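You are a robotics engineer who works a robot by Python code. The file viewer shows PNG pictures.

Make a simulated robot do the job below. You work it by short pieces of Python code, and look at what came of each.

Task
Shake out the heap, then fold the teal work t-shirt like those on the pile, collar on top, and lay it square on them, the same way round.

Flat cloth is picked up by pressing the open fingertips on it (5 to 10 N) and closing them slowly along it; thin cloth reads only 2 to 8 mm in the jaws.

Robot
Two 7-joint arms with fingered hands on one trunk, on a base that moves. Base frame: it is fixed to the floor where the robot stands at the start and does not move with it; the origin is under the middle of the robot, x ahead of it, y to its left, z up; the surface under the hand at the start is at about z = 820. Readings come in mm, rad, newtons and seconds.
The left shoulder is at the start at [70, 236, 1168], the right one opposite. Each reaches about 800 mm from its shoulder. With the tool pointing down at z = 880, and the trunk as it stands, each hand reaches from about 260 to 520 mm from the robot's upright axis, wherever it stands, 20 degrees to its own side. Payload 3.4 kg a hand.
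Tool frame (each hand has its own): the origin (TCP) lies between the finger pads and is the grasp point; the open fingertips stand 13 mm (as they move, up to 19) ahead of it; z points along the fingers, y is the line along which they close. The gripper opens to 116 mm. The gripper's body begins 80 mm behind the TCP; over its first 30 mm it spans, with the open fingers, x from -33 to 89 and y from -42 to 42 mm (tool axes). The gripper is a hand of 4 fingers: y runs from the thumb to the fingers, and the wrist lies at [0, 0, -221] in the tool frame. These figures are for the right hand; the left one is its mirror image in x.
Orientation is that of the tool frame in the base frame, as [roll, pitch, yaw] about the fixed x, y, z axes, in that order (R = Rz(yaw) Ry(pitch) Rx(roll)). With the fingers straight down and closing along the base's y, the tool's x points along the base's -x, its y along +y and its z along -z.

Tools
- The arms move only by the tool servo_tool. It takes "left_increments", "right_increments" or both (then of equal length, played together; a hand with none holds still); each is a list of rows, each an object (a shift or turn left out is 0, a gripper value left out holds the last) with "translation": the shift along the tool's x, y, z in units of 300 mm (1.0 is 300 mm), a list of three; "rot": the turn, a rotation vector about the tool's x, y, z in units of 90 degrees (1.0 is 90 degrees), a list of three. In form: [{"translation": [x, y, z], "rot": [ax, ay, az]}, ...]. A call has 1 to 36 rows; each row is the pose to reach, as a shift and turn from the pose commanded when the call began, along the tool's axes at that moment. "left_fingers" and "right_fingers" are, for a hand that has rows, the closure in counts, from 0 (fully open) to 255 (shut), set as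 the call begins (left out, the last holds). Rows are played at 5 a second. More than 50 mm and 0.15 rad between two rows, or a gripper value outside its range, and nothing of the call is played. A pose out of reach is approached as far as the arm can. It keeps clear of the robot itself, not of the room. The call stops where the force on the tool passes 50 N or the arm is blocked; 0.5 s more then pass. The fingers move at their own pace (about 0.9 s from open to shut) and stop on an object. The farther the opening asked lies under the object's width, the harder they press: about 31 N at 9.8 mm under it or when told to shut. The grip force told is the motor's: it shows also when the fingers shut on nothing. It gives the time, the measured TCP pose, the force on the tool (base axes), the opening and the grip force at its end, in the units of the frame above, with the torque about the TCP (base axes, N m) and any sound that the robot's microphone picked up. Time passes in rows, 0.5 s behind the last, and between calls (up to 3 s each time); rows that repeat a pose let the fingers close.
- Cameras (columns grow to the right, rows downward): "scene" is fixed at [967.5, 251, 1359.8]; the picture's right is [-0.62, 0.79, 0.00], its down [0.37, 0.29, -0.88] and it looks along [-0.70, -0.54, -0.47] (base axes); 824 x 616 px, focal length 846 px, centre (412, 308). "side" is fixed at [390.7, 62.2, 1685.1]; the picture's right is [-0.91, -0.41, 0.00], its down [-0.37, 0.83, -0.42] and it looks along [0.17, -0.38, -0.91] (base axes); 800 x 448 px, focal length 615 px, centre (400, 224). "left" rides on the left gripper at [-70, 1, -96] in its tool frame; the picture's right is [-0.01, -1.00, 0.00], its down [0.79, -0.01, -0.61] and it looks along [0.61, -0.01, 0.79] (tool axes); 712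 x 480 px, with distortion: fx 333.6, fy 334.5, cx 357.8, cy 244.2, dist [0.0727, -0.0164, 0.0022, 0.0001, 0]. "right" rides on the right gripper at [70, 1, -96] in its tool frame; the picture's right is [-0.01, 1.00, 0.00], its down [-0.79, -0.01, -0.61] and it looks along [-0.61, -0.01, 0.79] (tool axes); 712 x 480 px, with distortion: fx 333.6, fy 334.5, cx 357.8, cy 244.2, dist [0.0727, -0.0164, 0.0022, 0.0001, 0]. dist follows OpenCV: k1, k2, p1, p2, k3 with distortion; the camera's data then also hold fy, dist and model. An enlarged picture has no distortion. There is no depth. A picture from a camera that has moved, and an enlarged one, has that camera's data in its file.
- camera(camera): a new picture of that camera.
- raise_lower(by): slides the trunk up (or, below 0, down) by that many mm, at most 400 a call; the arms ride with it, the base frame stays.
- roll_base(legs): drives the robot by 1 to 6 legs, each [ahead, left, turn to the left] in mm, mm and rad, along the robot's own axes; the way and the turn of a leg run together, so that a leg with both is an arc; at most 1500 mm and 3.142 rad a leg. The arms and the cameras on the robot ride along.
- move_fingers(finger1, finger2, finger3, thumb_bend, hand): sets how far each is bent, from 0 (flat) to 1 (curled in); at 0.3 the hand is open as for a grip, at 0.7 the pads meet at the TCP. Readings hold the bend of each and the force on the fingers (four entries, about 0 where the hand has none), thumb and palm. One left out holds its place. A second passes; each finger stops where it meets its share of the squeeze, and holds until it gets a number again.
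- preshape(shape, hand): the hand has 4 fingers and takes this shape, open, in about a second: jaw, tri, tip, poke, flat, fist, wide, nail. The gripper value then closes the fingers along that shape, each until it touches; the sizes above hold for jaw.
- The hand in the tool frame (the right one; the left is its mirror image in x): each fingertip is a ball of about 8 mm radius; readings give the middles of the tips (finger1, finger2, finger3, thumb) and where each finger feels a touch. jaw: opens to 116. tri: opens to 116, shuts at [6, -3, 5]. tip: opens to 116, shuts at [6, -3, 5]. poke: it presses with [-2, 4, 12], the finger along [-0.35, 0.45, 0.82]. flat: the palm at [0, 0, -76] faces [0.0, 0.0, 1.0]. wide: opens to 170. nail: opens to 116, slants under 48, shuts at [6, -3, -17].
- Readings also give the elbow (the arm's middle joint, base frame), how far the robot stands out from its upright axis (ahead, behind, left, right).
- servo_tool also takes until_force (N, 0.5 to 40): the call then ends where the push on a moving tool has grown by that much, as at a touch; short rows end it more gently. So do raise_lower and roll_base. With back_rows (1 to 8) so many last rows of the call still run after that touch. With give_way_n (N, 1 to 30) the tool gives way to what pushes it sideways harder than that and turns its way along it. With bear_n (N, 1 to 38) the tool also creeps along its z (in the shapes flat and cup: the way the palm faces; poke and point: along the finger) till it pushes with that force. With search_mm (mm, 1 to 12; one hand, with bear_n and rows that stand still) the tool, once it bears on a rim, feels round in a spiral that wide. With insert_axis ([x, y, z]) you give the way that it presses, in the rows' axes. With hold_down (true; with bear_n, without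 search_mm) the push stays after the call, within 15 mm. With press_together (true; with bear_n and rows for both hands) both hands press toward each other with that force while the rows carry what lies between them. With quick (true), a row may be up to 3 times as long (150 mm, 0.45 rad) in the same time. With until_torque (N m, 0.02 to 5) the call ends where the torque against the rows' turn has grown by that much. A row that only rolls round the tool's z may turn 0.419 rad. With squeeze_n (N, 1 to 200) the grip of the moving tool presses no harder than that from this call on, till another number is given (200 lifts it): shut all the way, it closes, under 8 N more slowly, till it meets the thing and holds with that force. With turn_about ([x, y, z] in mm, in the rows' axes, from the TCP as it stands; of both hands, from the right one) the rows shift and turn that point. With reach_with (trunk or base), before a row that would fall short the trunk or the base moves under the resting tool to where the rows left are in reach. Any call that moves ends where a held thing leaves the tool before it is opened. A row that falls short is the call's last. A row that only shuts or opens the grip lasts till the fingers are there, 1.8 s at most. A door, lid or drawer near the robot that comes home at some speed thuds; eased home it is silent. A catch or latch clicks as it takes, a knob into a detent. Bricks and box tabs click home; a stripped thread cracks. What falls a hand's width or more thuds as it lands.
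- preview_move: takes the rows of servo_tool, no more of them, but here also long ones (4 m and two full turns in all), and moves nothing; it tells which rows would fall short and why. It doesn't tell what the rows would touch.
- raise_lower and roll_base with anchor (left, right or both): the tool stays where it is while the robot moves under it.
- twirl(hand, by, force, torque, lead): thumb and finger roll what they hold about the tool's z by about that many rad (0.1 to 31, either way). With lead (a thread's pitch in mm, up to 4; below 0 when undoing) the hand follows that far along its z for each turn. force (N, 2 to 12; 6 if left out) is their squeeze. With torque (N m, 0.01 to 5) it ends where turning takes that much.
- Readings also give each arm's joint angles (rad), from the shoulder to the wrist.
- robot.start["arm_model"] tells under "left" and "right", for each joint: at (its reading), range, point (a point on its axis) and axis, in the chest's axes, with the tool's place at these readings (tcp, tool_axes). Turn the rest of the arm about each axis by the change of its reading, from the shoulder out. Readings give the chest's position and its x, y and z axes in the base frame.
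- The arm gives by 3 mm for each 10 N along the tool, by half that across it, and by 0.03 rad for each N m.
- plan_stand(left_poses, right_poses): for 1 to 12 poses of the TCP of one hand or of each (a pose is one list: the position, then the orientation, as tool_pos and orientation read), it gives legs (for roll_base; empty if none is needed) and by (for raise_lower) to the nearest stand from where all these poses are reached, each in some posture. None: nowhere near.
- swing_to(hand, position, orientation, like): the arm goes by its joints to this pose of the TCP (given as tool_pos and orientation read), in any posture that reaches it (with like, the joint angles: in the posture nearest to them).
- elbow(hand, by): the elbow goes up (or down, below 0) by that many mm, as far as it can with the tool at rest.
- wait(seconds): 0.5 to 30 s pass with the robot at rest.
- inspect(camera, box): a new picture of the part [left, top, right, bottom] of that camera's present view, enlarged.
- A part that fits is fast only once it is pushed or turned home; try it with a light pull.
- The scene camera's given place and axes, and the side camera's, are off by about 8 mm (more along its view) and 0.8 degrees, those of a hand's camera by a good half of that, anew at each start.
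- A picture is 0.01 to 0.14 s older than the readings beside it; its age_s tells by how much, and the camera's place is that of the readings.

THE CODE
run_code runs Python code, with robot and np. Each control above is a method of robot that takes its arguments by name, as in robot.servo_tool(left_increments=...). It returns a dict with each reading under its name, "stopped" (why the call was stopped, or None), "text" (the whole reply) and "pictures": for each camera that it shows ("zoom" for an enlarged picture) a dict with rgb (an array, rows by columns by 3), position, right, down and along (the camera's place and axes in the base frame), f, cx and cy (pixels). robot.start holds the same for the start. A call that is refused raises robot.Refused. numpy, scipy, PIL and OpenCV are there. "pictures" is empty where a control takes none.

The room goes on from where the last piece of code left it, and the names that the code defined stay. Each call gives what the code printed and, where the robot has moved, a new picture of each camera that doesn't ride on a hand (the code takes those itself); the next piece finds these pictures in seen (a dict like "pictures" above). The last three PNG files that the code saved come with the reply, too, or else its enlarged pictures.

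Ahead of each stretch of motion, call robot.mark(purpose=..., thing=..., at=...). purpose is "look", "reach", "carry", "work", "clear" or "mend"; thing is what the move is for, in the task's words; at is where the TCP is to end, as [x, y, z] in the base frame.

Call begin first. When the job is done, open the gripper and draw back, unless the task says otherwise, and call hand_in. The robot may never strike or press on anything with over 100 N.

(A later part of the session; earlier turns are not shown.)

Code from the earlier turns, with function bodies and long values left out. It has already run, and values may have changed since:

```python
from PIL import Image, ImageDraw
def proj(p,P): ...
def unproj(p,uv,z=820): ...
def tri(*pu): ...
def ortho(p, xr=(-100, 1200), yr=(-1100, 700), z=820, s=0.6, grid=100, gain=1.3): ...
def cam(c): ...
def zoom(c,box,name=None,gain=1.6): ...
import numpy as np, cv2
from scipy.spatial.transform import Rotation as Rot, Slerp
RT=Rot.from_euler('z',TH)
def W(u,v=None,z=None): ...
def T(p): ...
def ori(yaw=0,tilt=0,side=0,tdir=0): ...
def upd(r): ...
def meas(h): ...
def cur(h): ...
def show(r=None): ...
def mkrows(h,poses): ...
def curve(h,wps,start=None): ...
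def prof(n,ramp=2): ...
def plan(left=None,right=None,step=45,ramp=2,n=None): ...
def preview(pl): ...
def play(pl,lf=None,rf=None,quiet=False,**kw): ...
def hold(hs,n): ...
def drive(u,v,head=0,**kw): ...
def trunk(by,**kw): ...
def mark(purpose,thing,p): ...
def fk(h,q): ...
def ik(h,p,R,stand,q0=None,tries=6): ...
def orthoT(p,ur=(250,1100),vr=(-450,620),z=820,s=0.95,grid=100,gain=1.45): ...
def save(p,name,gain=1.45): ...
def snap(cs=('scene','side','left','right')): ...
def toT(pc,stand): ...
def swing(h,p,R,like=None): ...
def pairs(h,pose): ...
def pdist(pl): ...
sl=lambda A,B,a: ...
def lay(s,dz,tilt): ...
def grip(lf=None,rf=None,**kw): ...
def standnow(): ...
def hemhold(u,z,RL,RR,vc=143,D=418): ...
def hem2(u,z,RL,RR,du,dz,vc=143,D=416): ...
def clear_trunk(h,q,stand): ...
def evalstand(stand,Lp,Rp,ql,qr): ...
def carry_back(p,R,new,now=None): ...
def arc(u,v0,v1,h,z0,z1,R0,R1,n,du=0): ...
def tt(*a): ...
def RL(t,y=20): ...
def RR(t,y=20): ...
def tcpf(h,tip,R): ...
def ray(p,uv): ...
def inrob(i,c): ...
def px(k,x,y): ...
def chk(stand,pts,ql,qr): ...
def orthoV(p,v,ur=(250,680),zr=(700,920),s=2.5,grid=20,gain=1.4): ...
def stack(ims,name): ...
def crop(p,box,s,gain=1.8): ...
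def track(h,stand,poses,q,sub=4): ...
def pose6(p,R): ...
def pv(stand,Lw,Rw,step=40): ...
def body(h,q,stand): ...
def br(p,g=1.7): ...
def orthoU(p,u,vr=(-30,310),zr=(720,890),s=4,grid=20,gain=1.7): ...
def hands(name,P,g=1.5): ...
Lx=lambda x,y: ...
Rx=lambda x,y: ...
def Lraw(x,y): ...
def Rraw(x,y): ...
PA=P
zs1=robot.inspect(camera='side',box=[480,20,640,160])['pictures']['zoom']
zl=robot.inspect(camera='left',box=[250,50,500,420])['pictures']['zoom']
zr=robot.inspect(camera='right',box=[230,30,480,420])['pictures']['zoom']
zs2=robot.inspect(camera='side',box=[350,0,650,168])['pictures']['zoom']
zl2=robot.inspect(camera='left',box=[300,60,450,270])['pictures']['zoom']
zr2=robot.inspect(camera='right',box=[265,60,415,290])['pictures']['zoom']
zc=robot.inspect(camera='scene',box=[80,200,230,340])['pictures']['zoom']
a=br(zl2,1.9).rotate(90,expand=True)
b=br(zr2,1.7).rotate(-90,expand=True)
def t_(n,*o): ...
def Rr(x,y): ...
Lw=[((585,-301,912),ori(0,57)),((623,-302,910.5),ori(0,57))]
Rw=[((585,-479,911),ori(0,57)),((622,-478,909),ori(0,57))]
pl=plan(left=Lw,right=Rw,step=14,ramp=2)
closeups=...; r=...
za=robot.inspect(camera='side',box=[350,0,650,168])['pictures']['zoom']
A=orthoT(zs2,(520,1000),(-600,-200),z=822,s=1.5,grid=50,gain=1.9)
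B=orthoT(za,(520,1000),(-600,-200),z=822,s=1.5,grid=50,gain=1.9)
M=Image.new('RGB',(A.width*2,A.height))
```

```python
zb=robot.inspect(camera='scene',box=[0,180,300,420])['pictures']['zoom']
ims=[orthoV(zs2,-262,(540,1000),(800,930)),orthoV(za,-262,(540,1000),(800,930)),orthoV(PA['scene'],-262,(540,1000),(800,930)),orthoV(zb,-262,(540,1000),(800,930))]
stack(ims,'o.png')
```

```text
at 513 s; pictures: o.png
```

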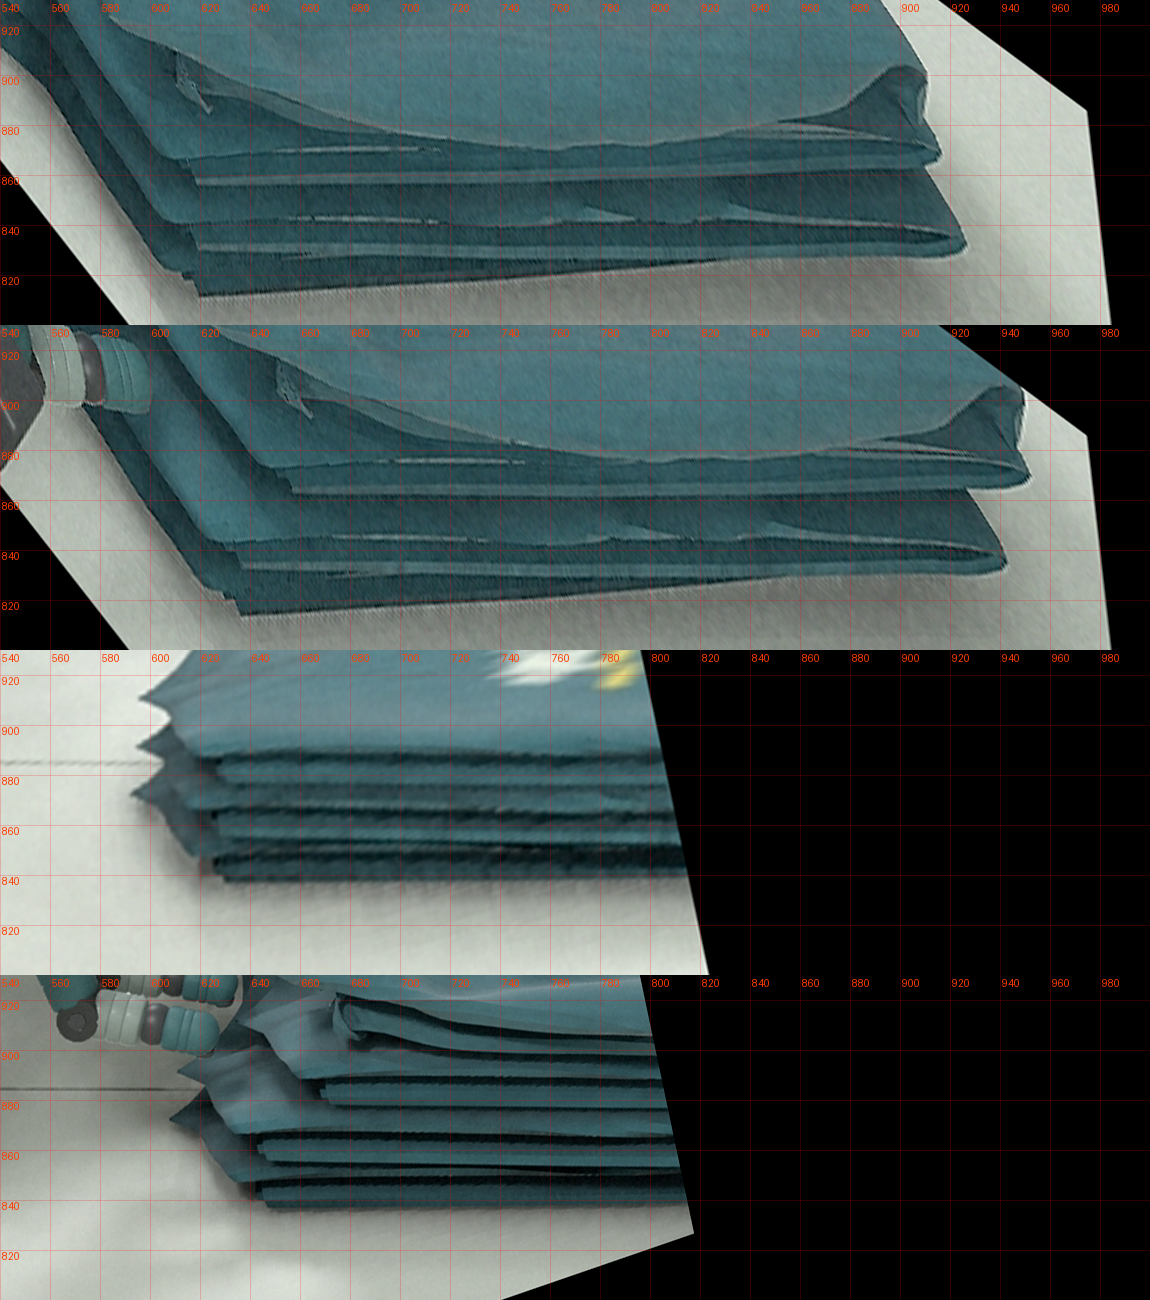

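```python
mark('mend','pile of folded t-shirts',(602,-390,911))
o=ori(0,57)
pl={'left':[(W(u,-303,z),o) for u,z in [(620,915),(621,920),(630,921),(640,919.5),(641,915),(641,912.5),(641,912.5)]],
    'right':[(W(u,-478,z),o) for u,z in [(619.5,913),(620.5,918),(630,919),(640,917.5),(641,913),(641,910.5),(641,910.5)]]}
r=play(pl)
for k in r:
    if 'touch' in k or 'fingertips' in k: print(k,r[k])
def layers(name='o.png'):
    za=robot.inspect(camera='side',box=[350,0,650,168])['pictures']['zoom']
    zb=robot.inspect(camera='scene',box=[0,180,300,420])['pictures']['zoom']
    stack([orthoV(zs2,-262,(540,1000),(800,930)),orthoV(za,-262,(540,1000),(800,930)),orthoV(PA['scene'],-262,(540,1000),(800,930)),orthoV(zb,-262,(540,1000),(800,960))],name)
    return za,zb
C=closeups(); _=layers()
```

```text
t 514.6 stop None base [  92. -386.] 0.4 chest z 1080.9
  left [ 641.2 -303.2  912.4] z [ 0.84  0.   -0.54] y [-0.54 -0.   -0.84] F [2.  1.9 0.9] w 46.9 g 0.0 ff [0.1, 1.5, 0.0, 0.0, 0.0, 0.1] 
     q [ 2.1   0.42 -2.24  2.1  -2.46  1.16  2.03] elb [ 389.  -53. 1196.]
  right [ 641.1 -477.8  911.4] z [ 0.84 -0.   -0.55] y [-0.55  0.   -0.84] F [2.8 6.3 8.6] w 46.4 g 0.0 ff [1.8, 2.5, 0.0, 0.0, 0.0, 0.1] 
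     q [ 2.07  0.52 -2.22  2.14 -2.49  1.18  1.98] elb [ 390. -735. 1184.]
left_fingertips [[-19.1, 32.3, 4.4], [19.1, 31.4, 4.4], [18.6, -31.5, 4.5], [-17.8, -32.3, 4.9]]
left_touch [None, [19.4, 37.3, 8.4], None, None]
right_fingertips [[18.9, 30.3, 4.8], [-18.7, 29.7, 4.6], [-18.9, -32.2, 3.7], [17.6, -32.0, 5.1]]
right_touch [[17.5, 35.9, 10.0], [-19.7, 36.2, 8.0], None, None]
at 515 s; pictures: scene, side, hz.png, z.png, o.png
```

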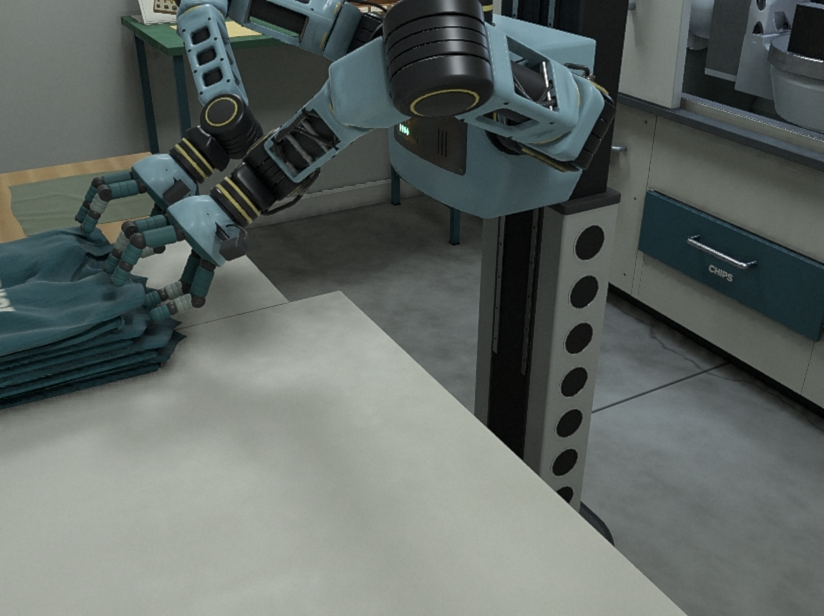

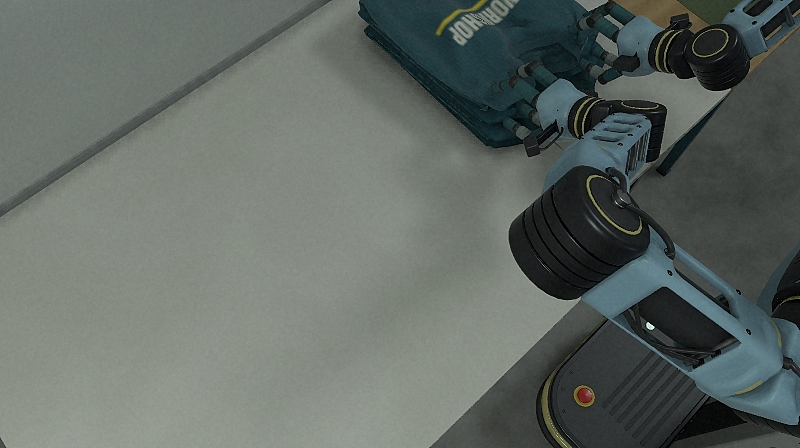

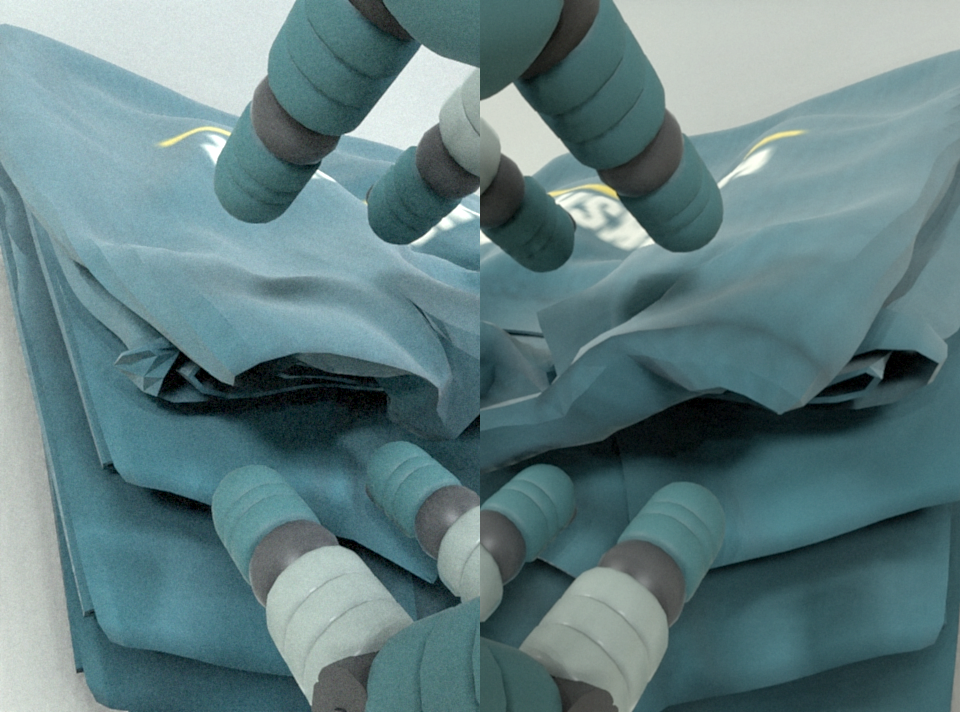

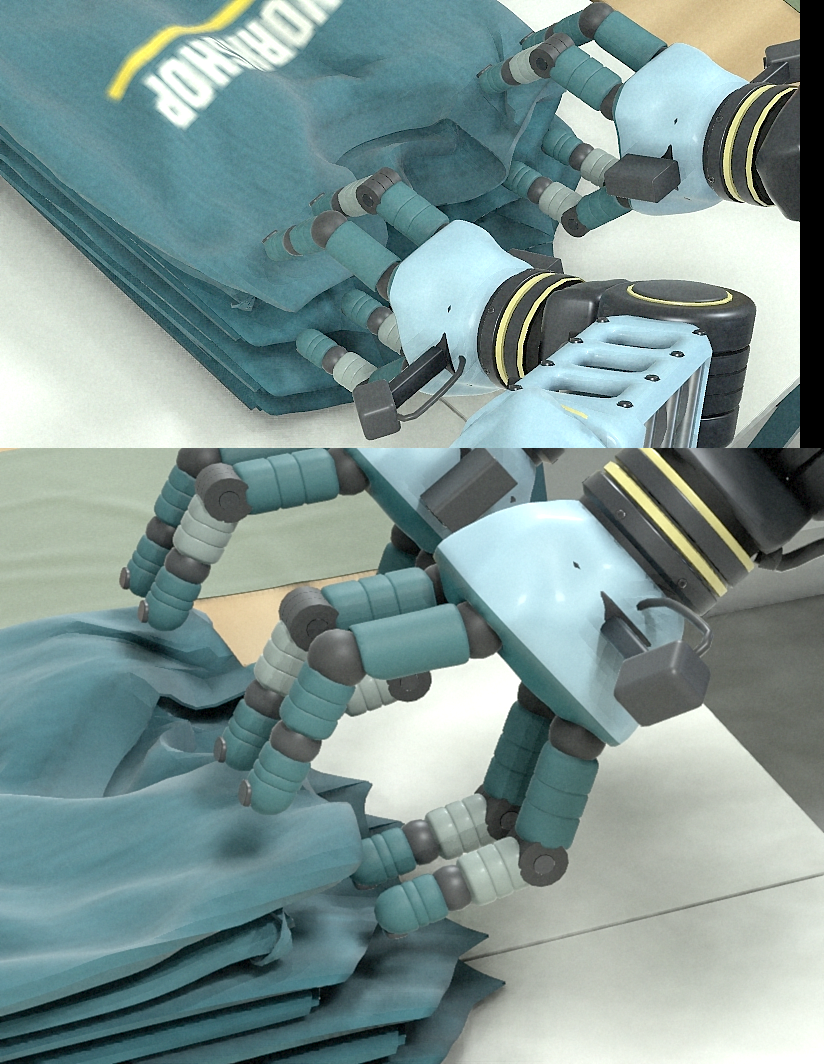

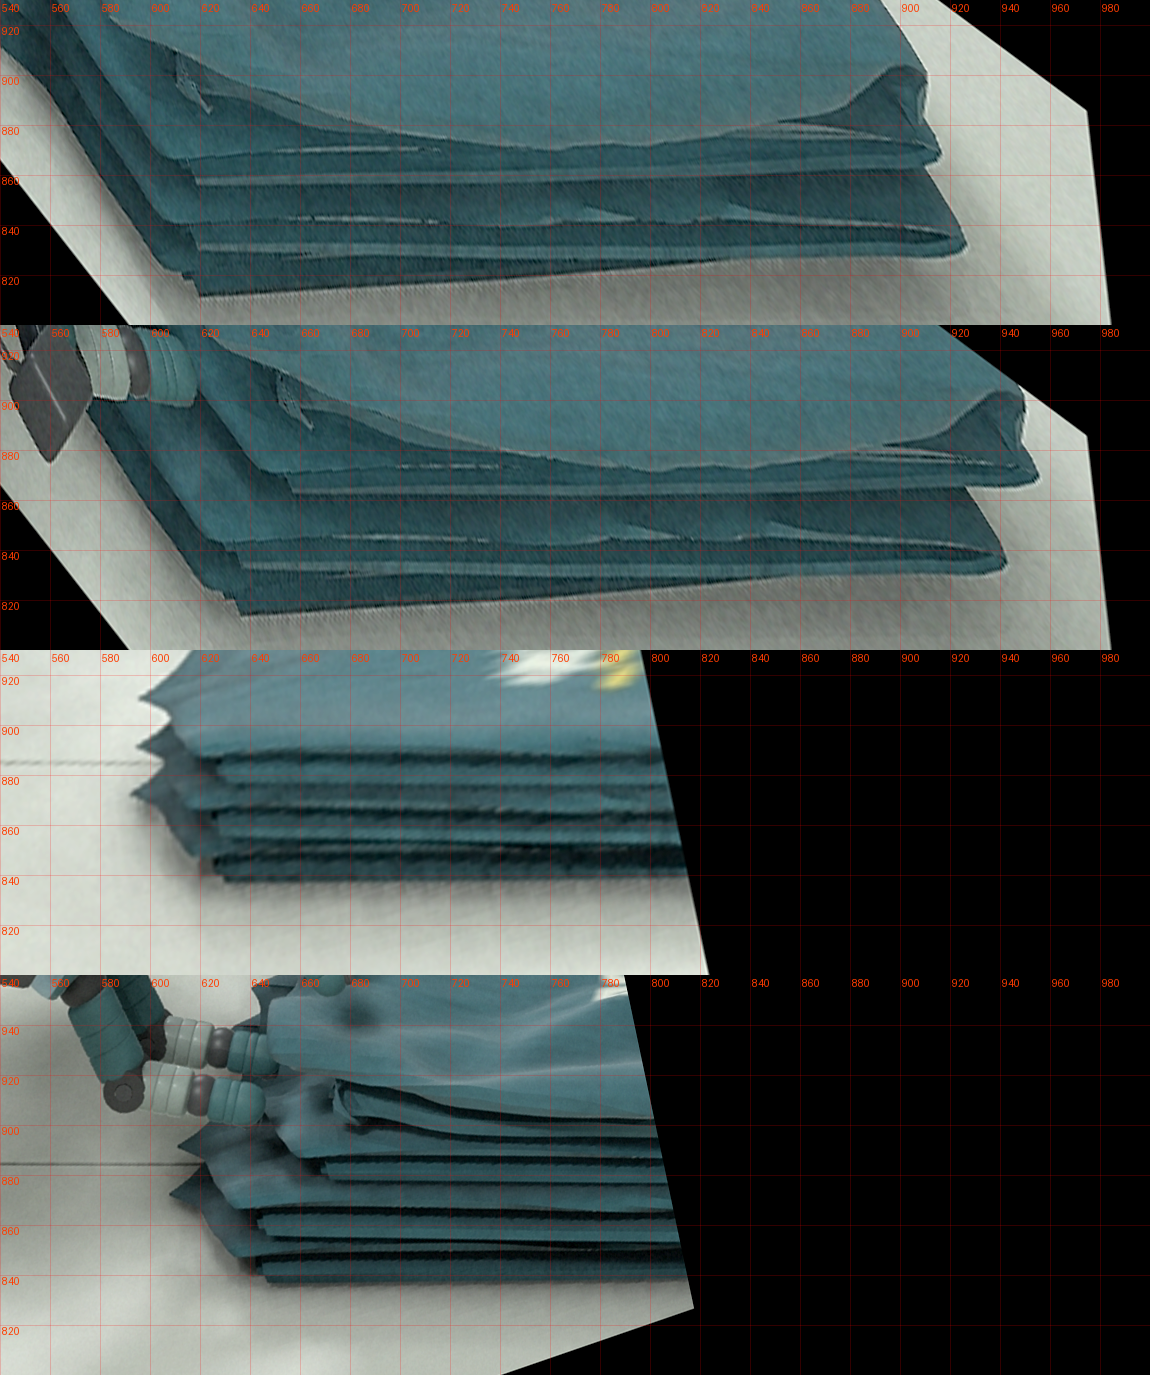

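```python
us=[641,639,636,632,628,625,623]
pl={'left':[(W(u,-303,910.8),o) for u in us],'right':[(W(u,-478,910.5),o) for u in us]}
r=play(pl)
for k in r:
    if 'touch' in k: print(k,r[k])
_=layers()
```

```text
t 516.9 stop None base [  92. -386.] 0.4 chest z 1080.8
  left [ 623.2 -303.3  910.7] z [ 0.84 -0.   -0.54] y [-0.54 -0.   -0.84] F [0.6 2.5 1.7] w 48.5 g 0.0 ff [0.1, 3.3, 0.0, 0.1, 0.0, 0.0] 
     q [ 2.12  0.43 -2.25  2.17 -2.46  1.2   2.07] elb [ 387.  -53. 1200.]
  right [ 623.7 -477.9  910. ] z [ 0.84  0.   -0.54] y [-0.54  0.01 -0.84] F [3.2 6.3 4.3] w 49.8 g 0.1 ff [0.1, 0.1, 0.1, 0.0, 0.0, 0.0] 
     q [ 2.08  0.53 -2.23  2.21 -2.5   1.23  2.02] elb [ 387. -736. 1186.]
left_touch [None, [23.3, 37.5, 13.1], None, None]
at 517 s; pictures: scene, side, o.png
```

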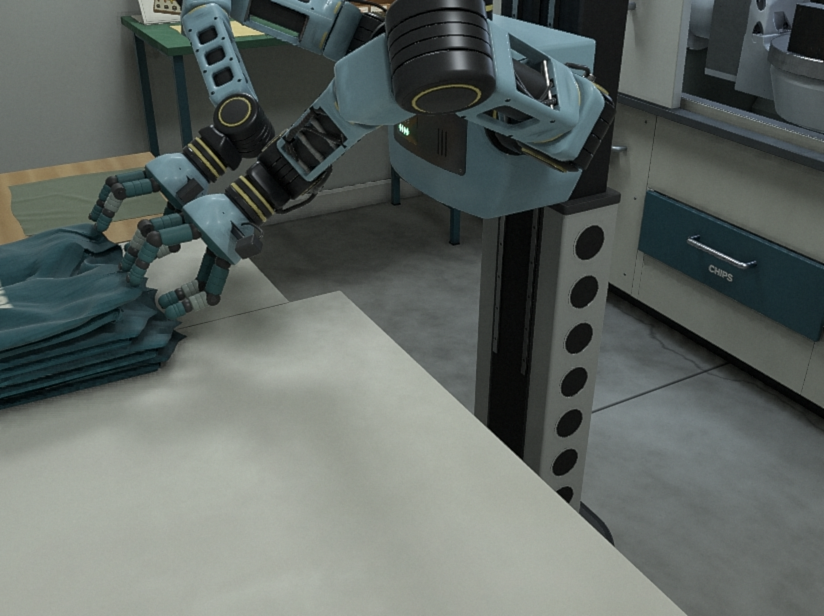

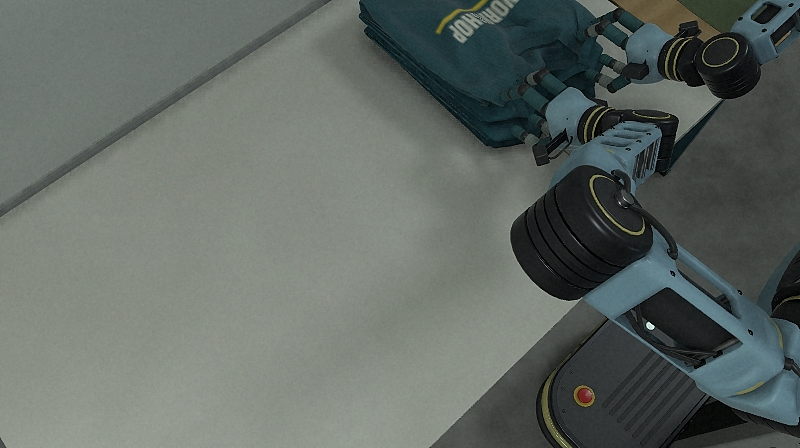

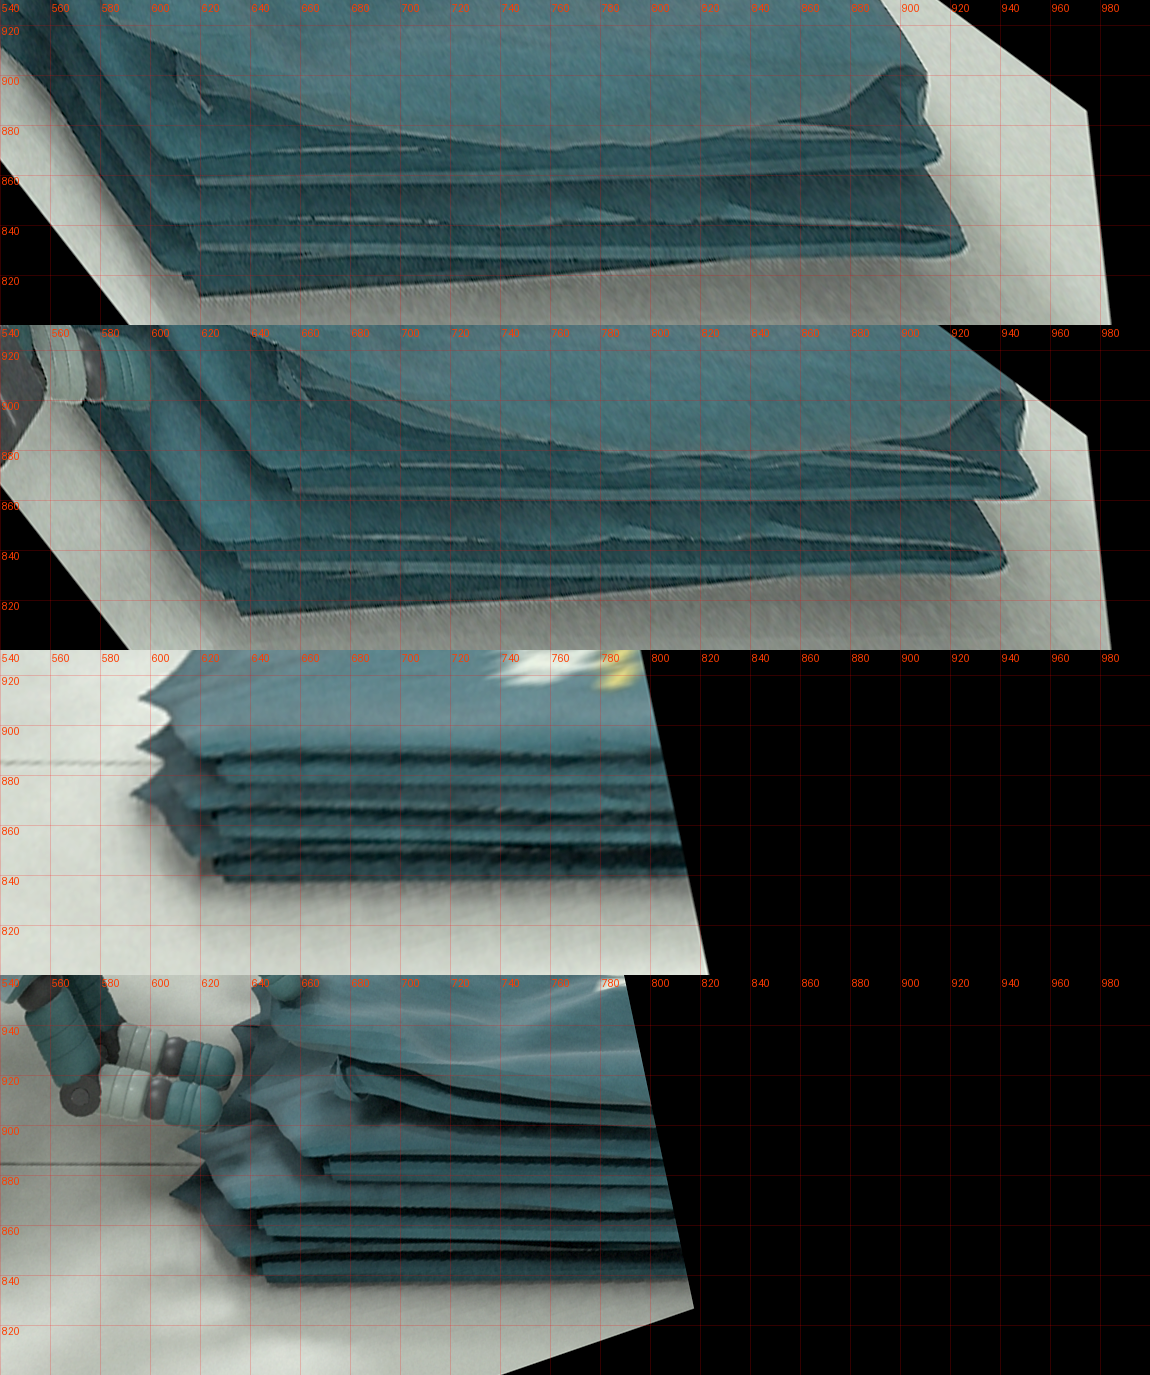

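```python
C=closeups()
P=snap(); hands('h.png',P)
```

```text
at 518 s; pictures: hz.png, z.png, h.png
```

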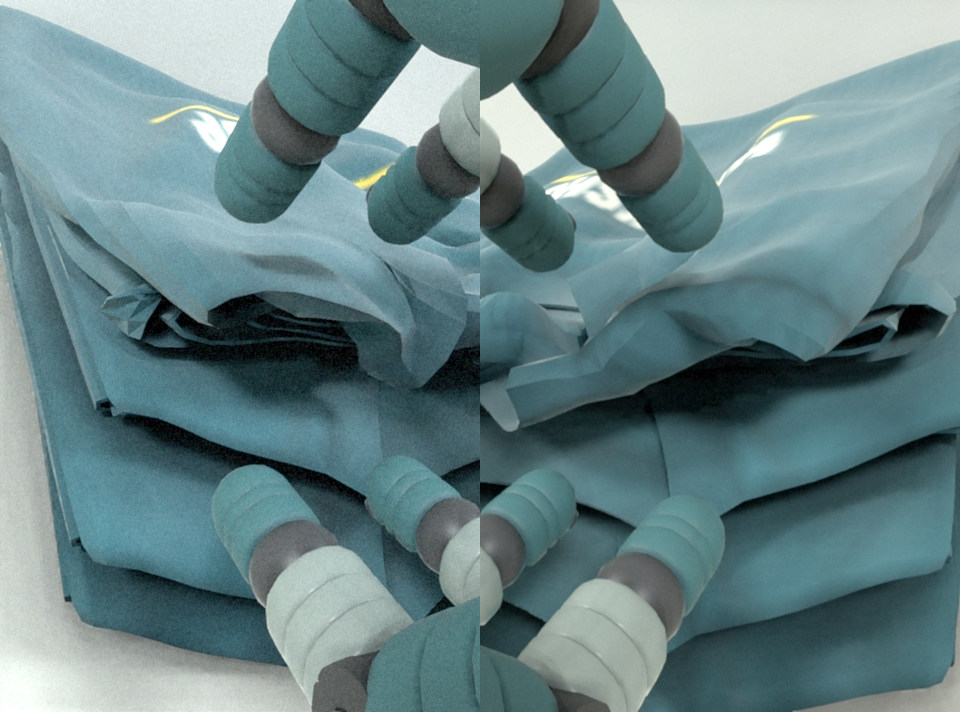

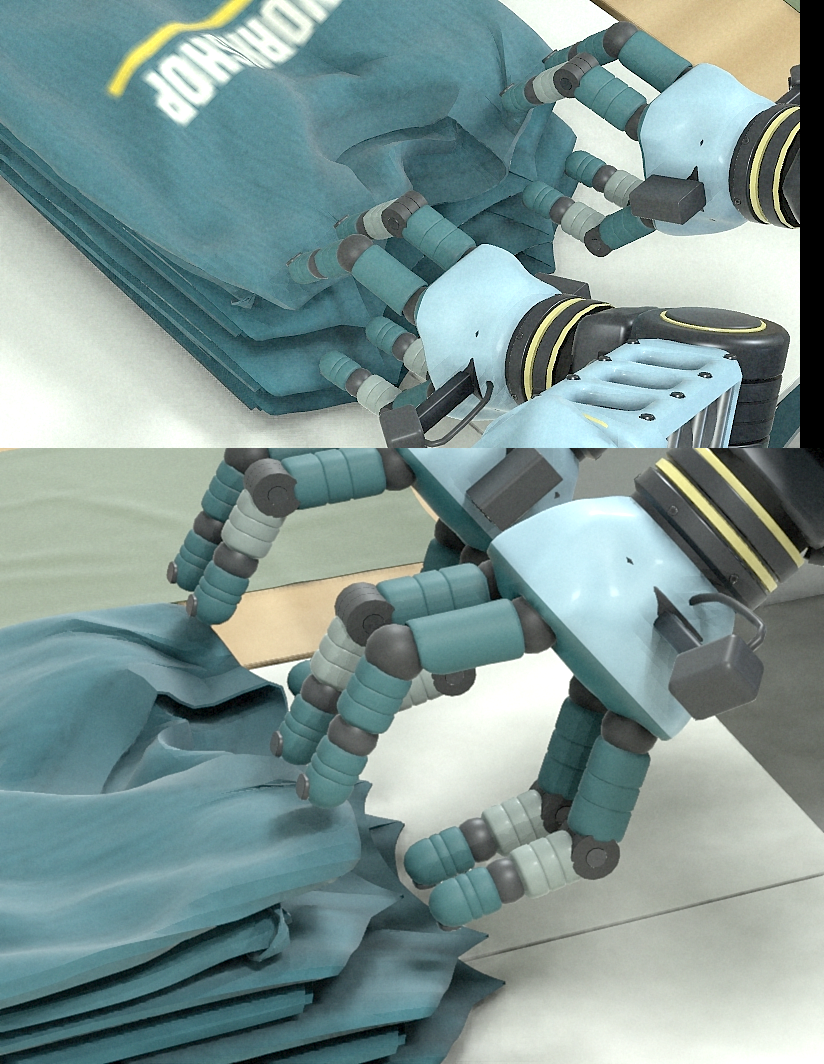

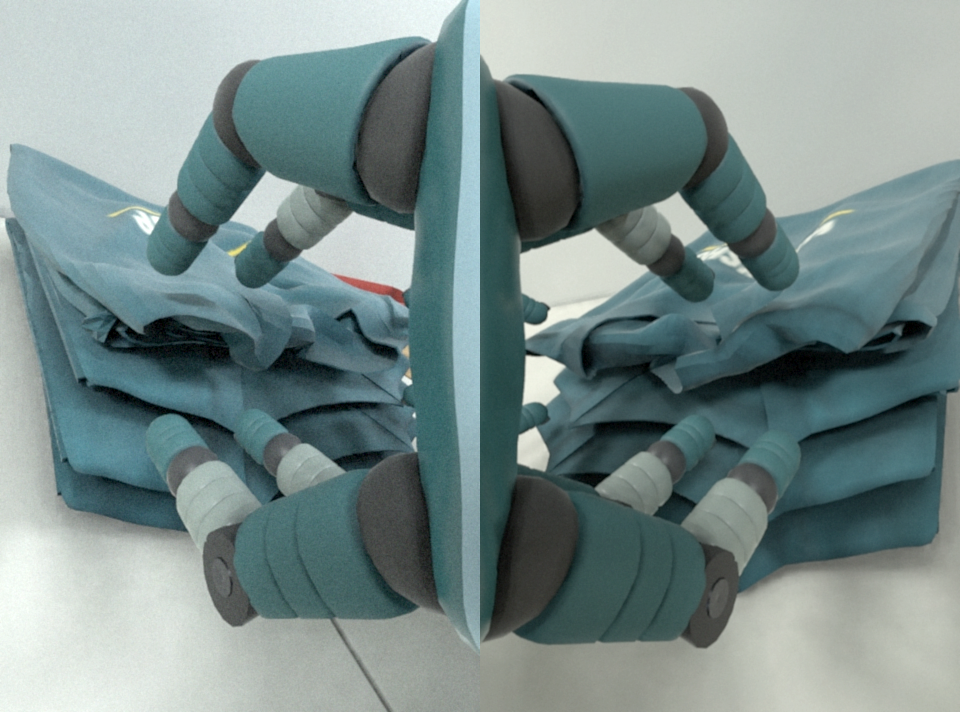

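```python
def oy(yaw,t=55): return Rot.from_euler('z',yaw,degrees=True)*ori(0,t)
oL,oR=oy(-10),oy(10)
def tcp_for(tip,R,tl): return np.array(tip)-RT.inv().apply(R.apply(tl))
tL=tcp_for((686,-241,868),oL,(19,32.3,4.4)); tR=tcp_for((686,-560,868),oR,(-19,32.3,4.4)); print(tL,tR)
mark('mend','pile of folded t-shirts',(tL+tR)/2-np.array([24,0,0]))
Lw=[((610,-296,913),oy(-1,57)),((612,-250,912),oy(-5,56)),((640,tL[1]+3,906),oy(-9,55)),(tL,oL)]
Rw=[((610,-486,913),oy(1,57)),((612,-545,912),oy(5,56)),((640,tR[1]-3,906),oy(9,55)),(tR,oR)]
pl=plan(left=Lw,right=Rw,step=20,ramp=2)
r=preview(pl); print(len(pl['left']),r['text'][:40])
for h,tl in (('left',(19,32.3,4.4)),('right',(-19,32.3,4.4))):
    print(h,[tuple(T(p+R.apply(tl)).round()) for p,R in pl[h]].__repr__().replace('np.float64',''))
```

```text
[ 703.99486277 -224.87987419  896.98234735] [ 703.99486277 -576.12012581  896.98234735]
12 rows; every row is in reach
left fingertips at the last pose, as now bent (base frame): [[559.0, -459.0, 867.0], [539.0, -491.0, 868.0], [569.0, -511.0, 920.0], [589.0, -480.0, 920.0]]
right fingertips at the last pose, as now bent (base frame): [[404.0, -821.0, 867.0], [415.0, -784.0, 868.0], [449.0, -792.0, 920.0], [441.0, -828.0, 920.0]]
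12 every row is in reach
left fingertips at
left [((604.0), (-320.0), (882.0)), ((595.0), (-313.0), (884.0)), ((592.0), (-296.0), (883.0)), ((593.0), (-279.0), (883.0)), ((598.0), (-263.0), (882.0)), ((608.0), (-249.0), (880.0)), ((621.0), (-239.0), (877.0)), ((637.0), (-234.0), (875.0)), ((654.0), (-233.0), (872.0)), ((670.0), (-235.0), (870.0)), ((681.0), (-239.0), (869.0)), ((686.0), (-241.0), (868.0))]
right [((603.0), (-462.0), (882.0)), ((594.0), (-470.0), (884.0)), ((590.0), (-489.0), (883.0)), ((591.0), (-508.0), (883.0)), ((596.0), (-526.0), (883.0)), ((604.0), (-543.0), (881.0)), ((616.0), (-557.0), (879.0)), ((631.0), (-566.0), (875.0)), ((650.0), (-568.0), (872.0)), ((668.0), (-566.0), (870.0)), ((680.0), (-562.0), (869.0)), ((686.0), (-560.0), (868.0))]
at 518 s; pictures: scene, side
```

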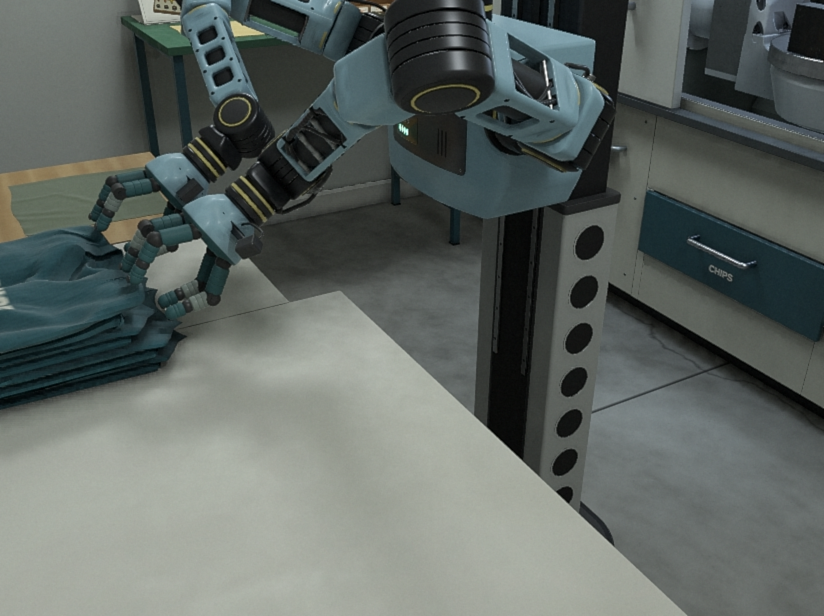

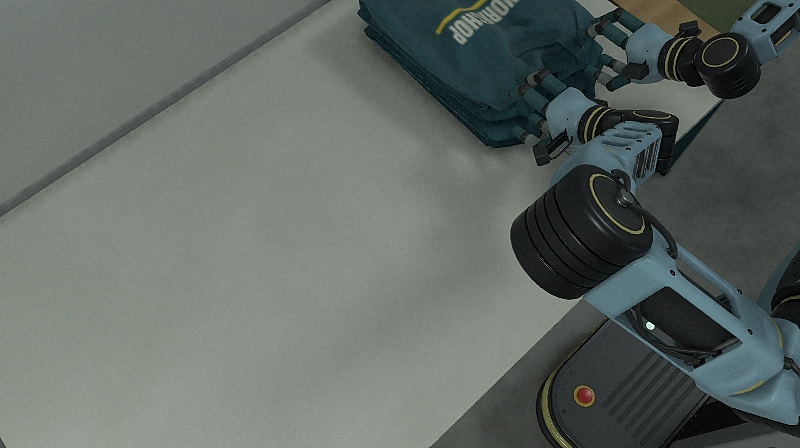

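```python
r=play(pl)
P=snap(); hands('h.png',P)
_=layers()
```

```text
t 521.1 stop None base [  92. -386.] 0.4 chest z 1079.7
  left [ 704.4 -225.7  896.5] z [ 0.81 -0.14 -0.58] y [-0.57  0.1  -0.82] F [ 1.7  1.7 -0.8] w 47.5 g 0.0 ff [0.0, 0.0, 0.1, 0.0, 0.0, 0.1] 
     q [ 1.92  0.81 -2.14  1.95 -2.54  0.79  1.51] elb [ 355.   36. 1135.]
  right [ 704.9 -576.7  895.9] z [ 0.81  0.14 -0.58] y [-0.57 -0.1  -0.82] F [2.3 5.8 4. ] w 47.7 g 0.2 ff [0.0, 0.0, 0.0, 0.0, 0.0, 0.0] 
     q [ 1.9   0.96 -2.13  1.98 -2.53  0.75  1.4 ] elb [ 337. -828. 1123.]
at 521 s; pictures: scene, side, h.png, o.png
```

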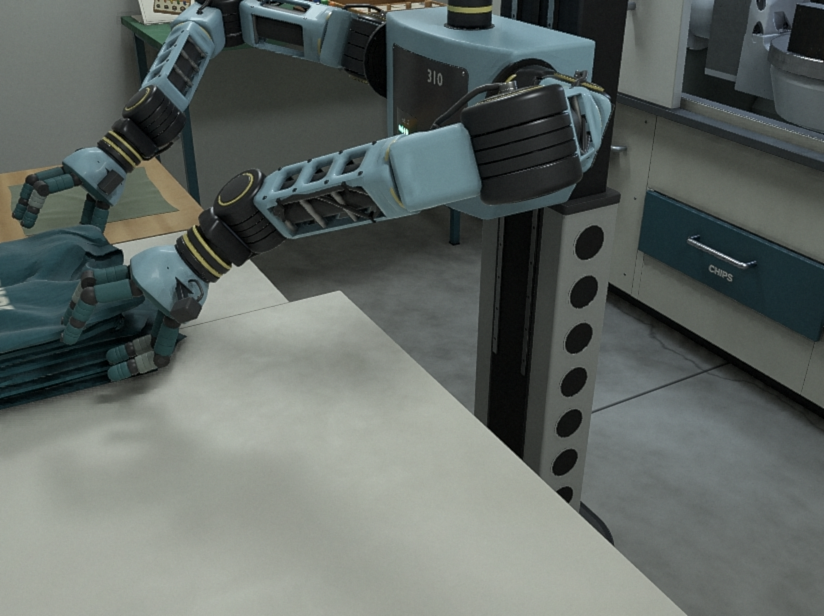

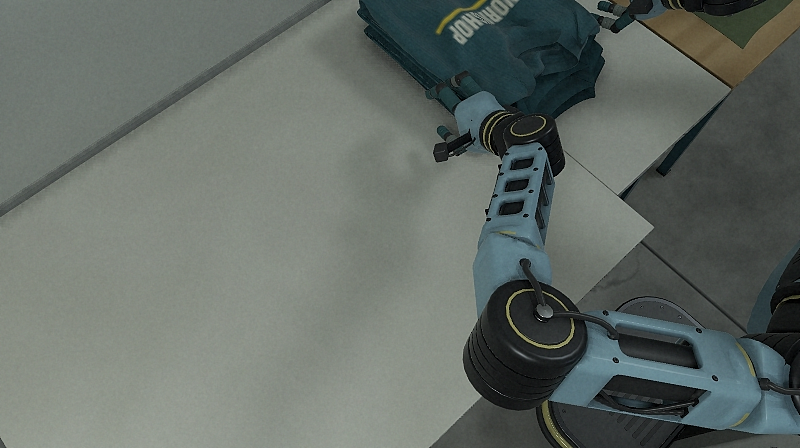

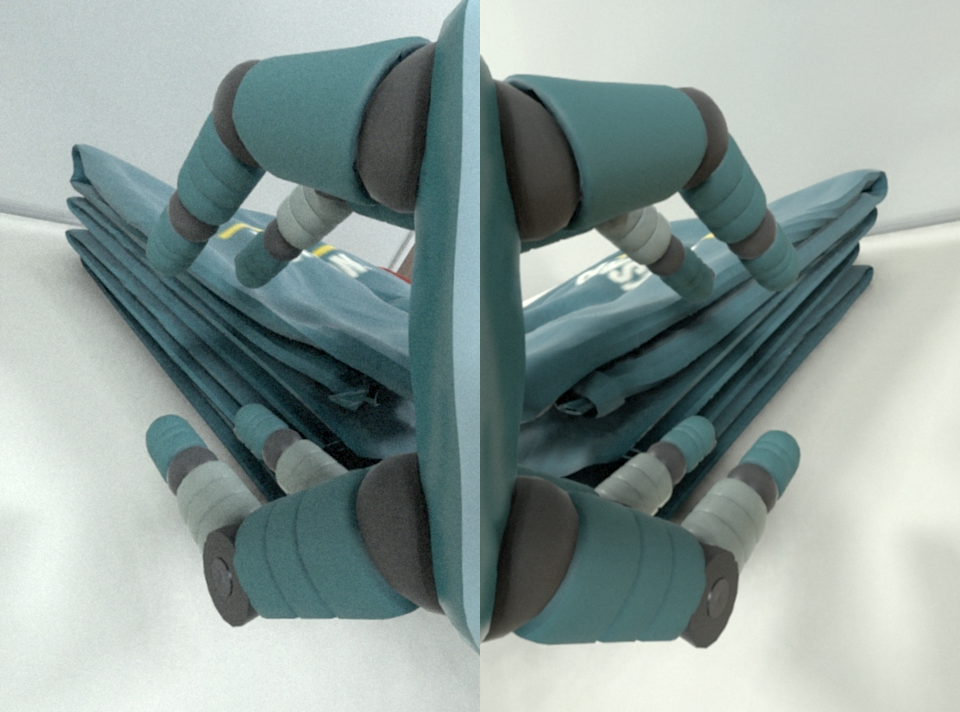

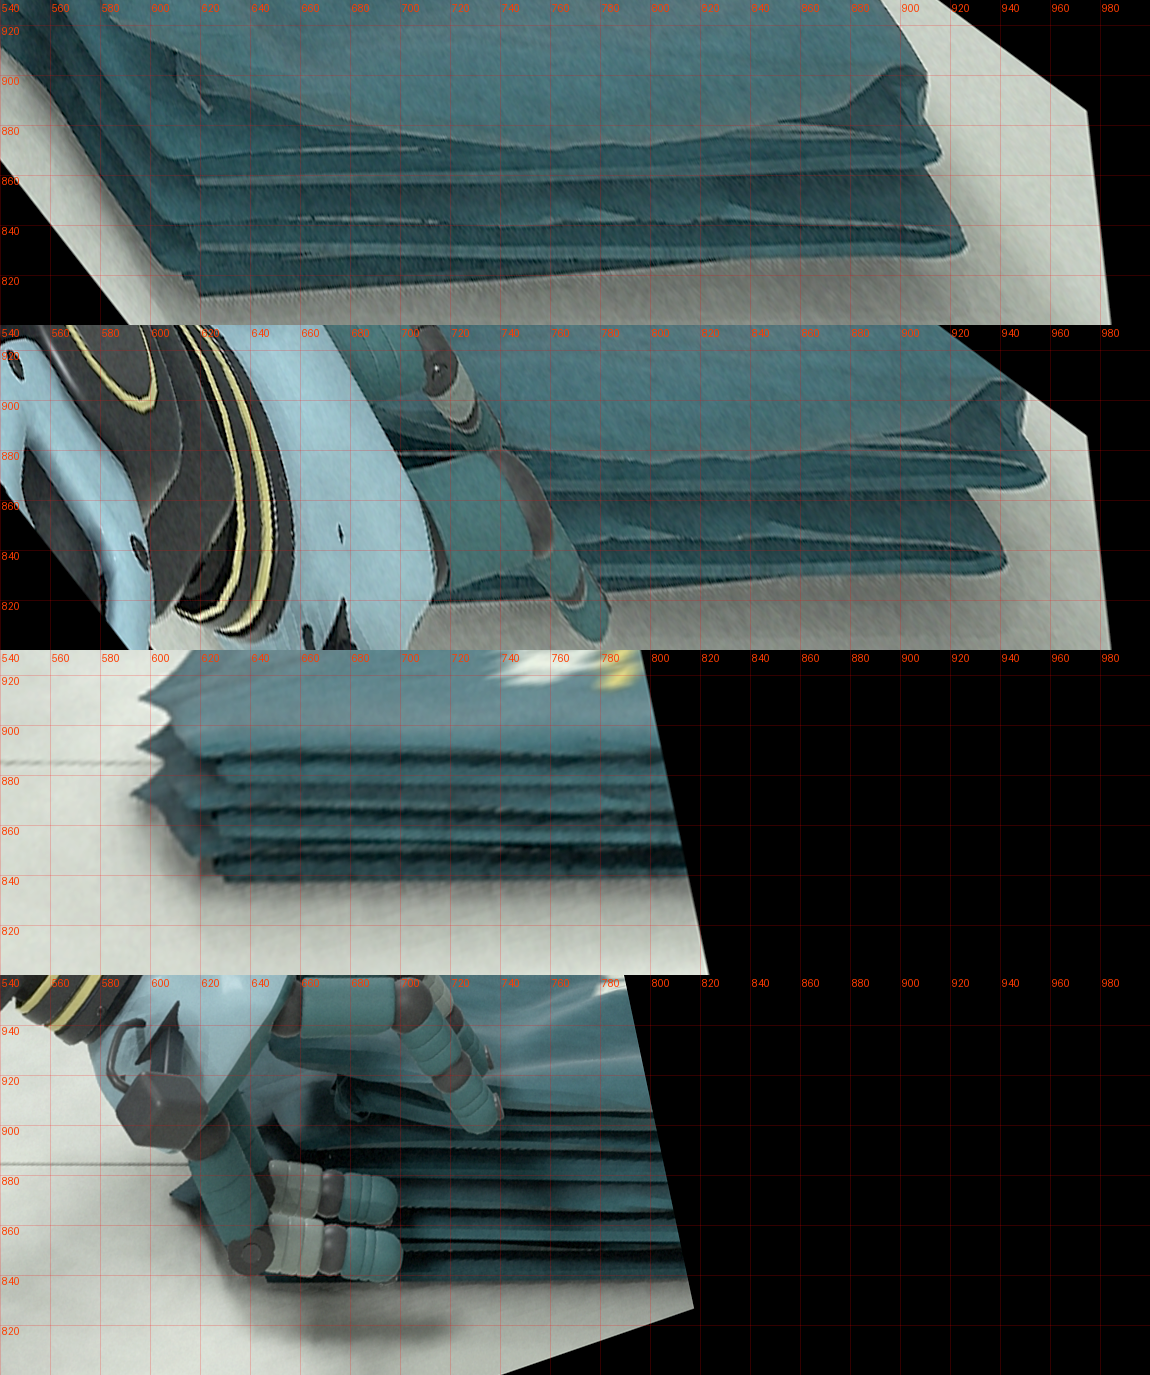

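```python
ds=[4,8,11,13,15,17,19,21,23]
pl={'left':[(W(tL+np.array([0,-d,0])),oL) for d in ds],'right':[(W(tR+np.array([0,d,0])),oR) for d in ds]}
r=play(pl,until_force=6)
for k in r:
    if 'touch' in k or 'fingertips' in k: print(k,r[k])
P=snap(); hands('h.png',P)
_=layers()
```

```text
t 522.9 stop stopped in row 6 (right hand): the force on the tool changed by as much as was asked; the commanded pose now lies on the row's line, as far along as the tool got base [  92. -386.] 0.5 chest z 1079.7
  left [ 704.6 -237.7  896. ] z [ 0.81 -0.14 -0.57] y [-0.57  0.1  -0.82] F [-0.1  0.6 -0.4] w 47.5 g 0.0 ff [0.0, 0.0, 0.0, 0.1, 0.0, 0.1] 
     q [ 1.9   0.78 -2.12  1.94 -2.54  0.82  1.52] elb [ 362.   29. 1133.]
  right [ 704.4 -564.9  896.7] z [ 0.81  0.14 -0.58] y [-0.57 -0.1  -0.82] F [ 0.3 -0.4  0.5] w 47.9 g 0.1 ff [0.0, 0.7, 0.1, 0.1, 0.0, 0.0] 
     q [ 1.88  0.92 -2.11  1.98 -2.53  0.78  1.42] elb [ 344. -822. 1123.]
left_fingertips [[-19.1, 32.3, 4.4], [19.0, 31.9, 4.9], [18.6, -31.5, 4.5], [-17.8, -32.3, 4.9]]
right_fingertips [[19.0, 32.7, 4.2], [-18.9, 32.3, 4.3], [-18.9, -32.2, 3.7], [17.6, -32.0, 5.1]]
right_touch [None, [-25.7, 31.8, 5.6], None, None]
at 523 s; pictures: scene, side, h.png, o.png
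```

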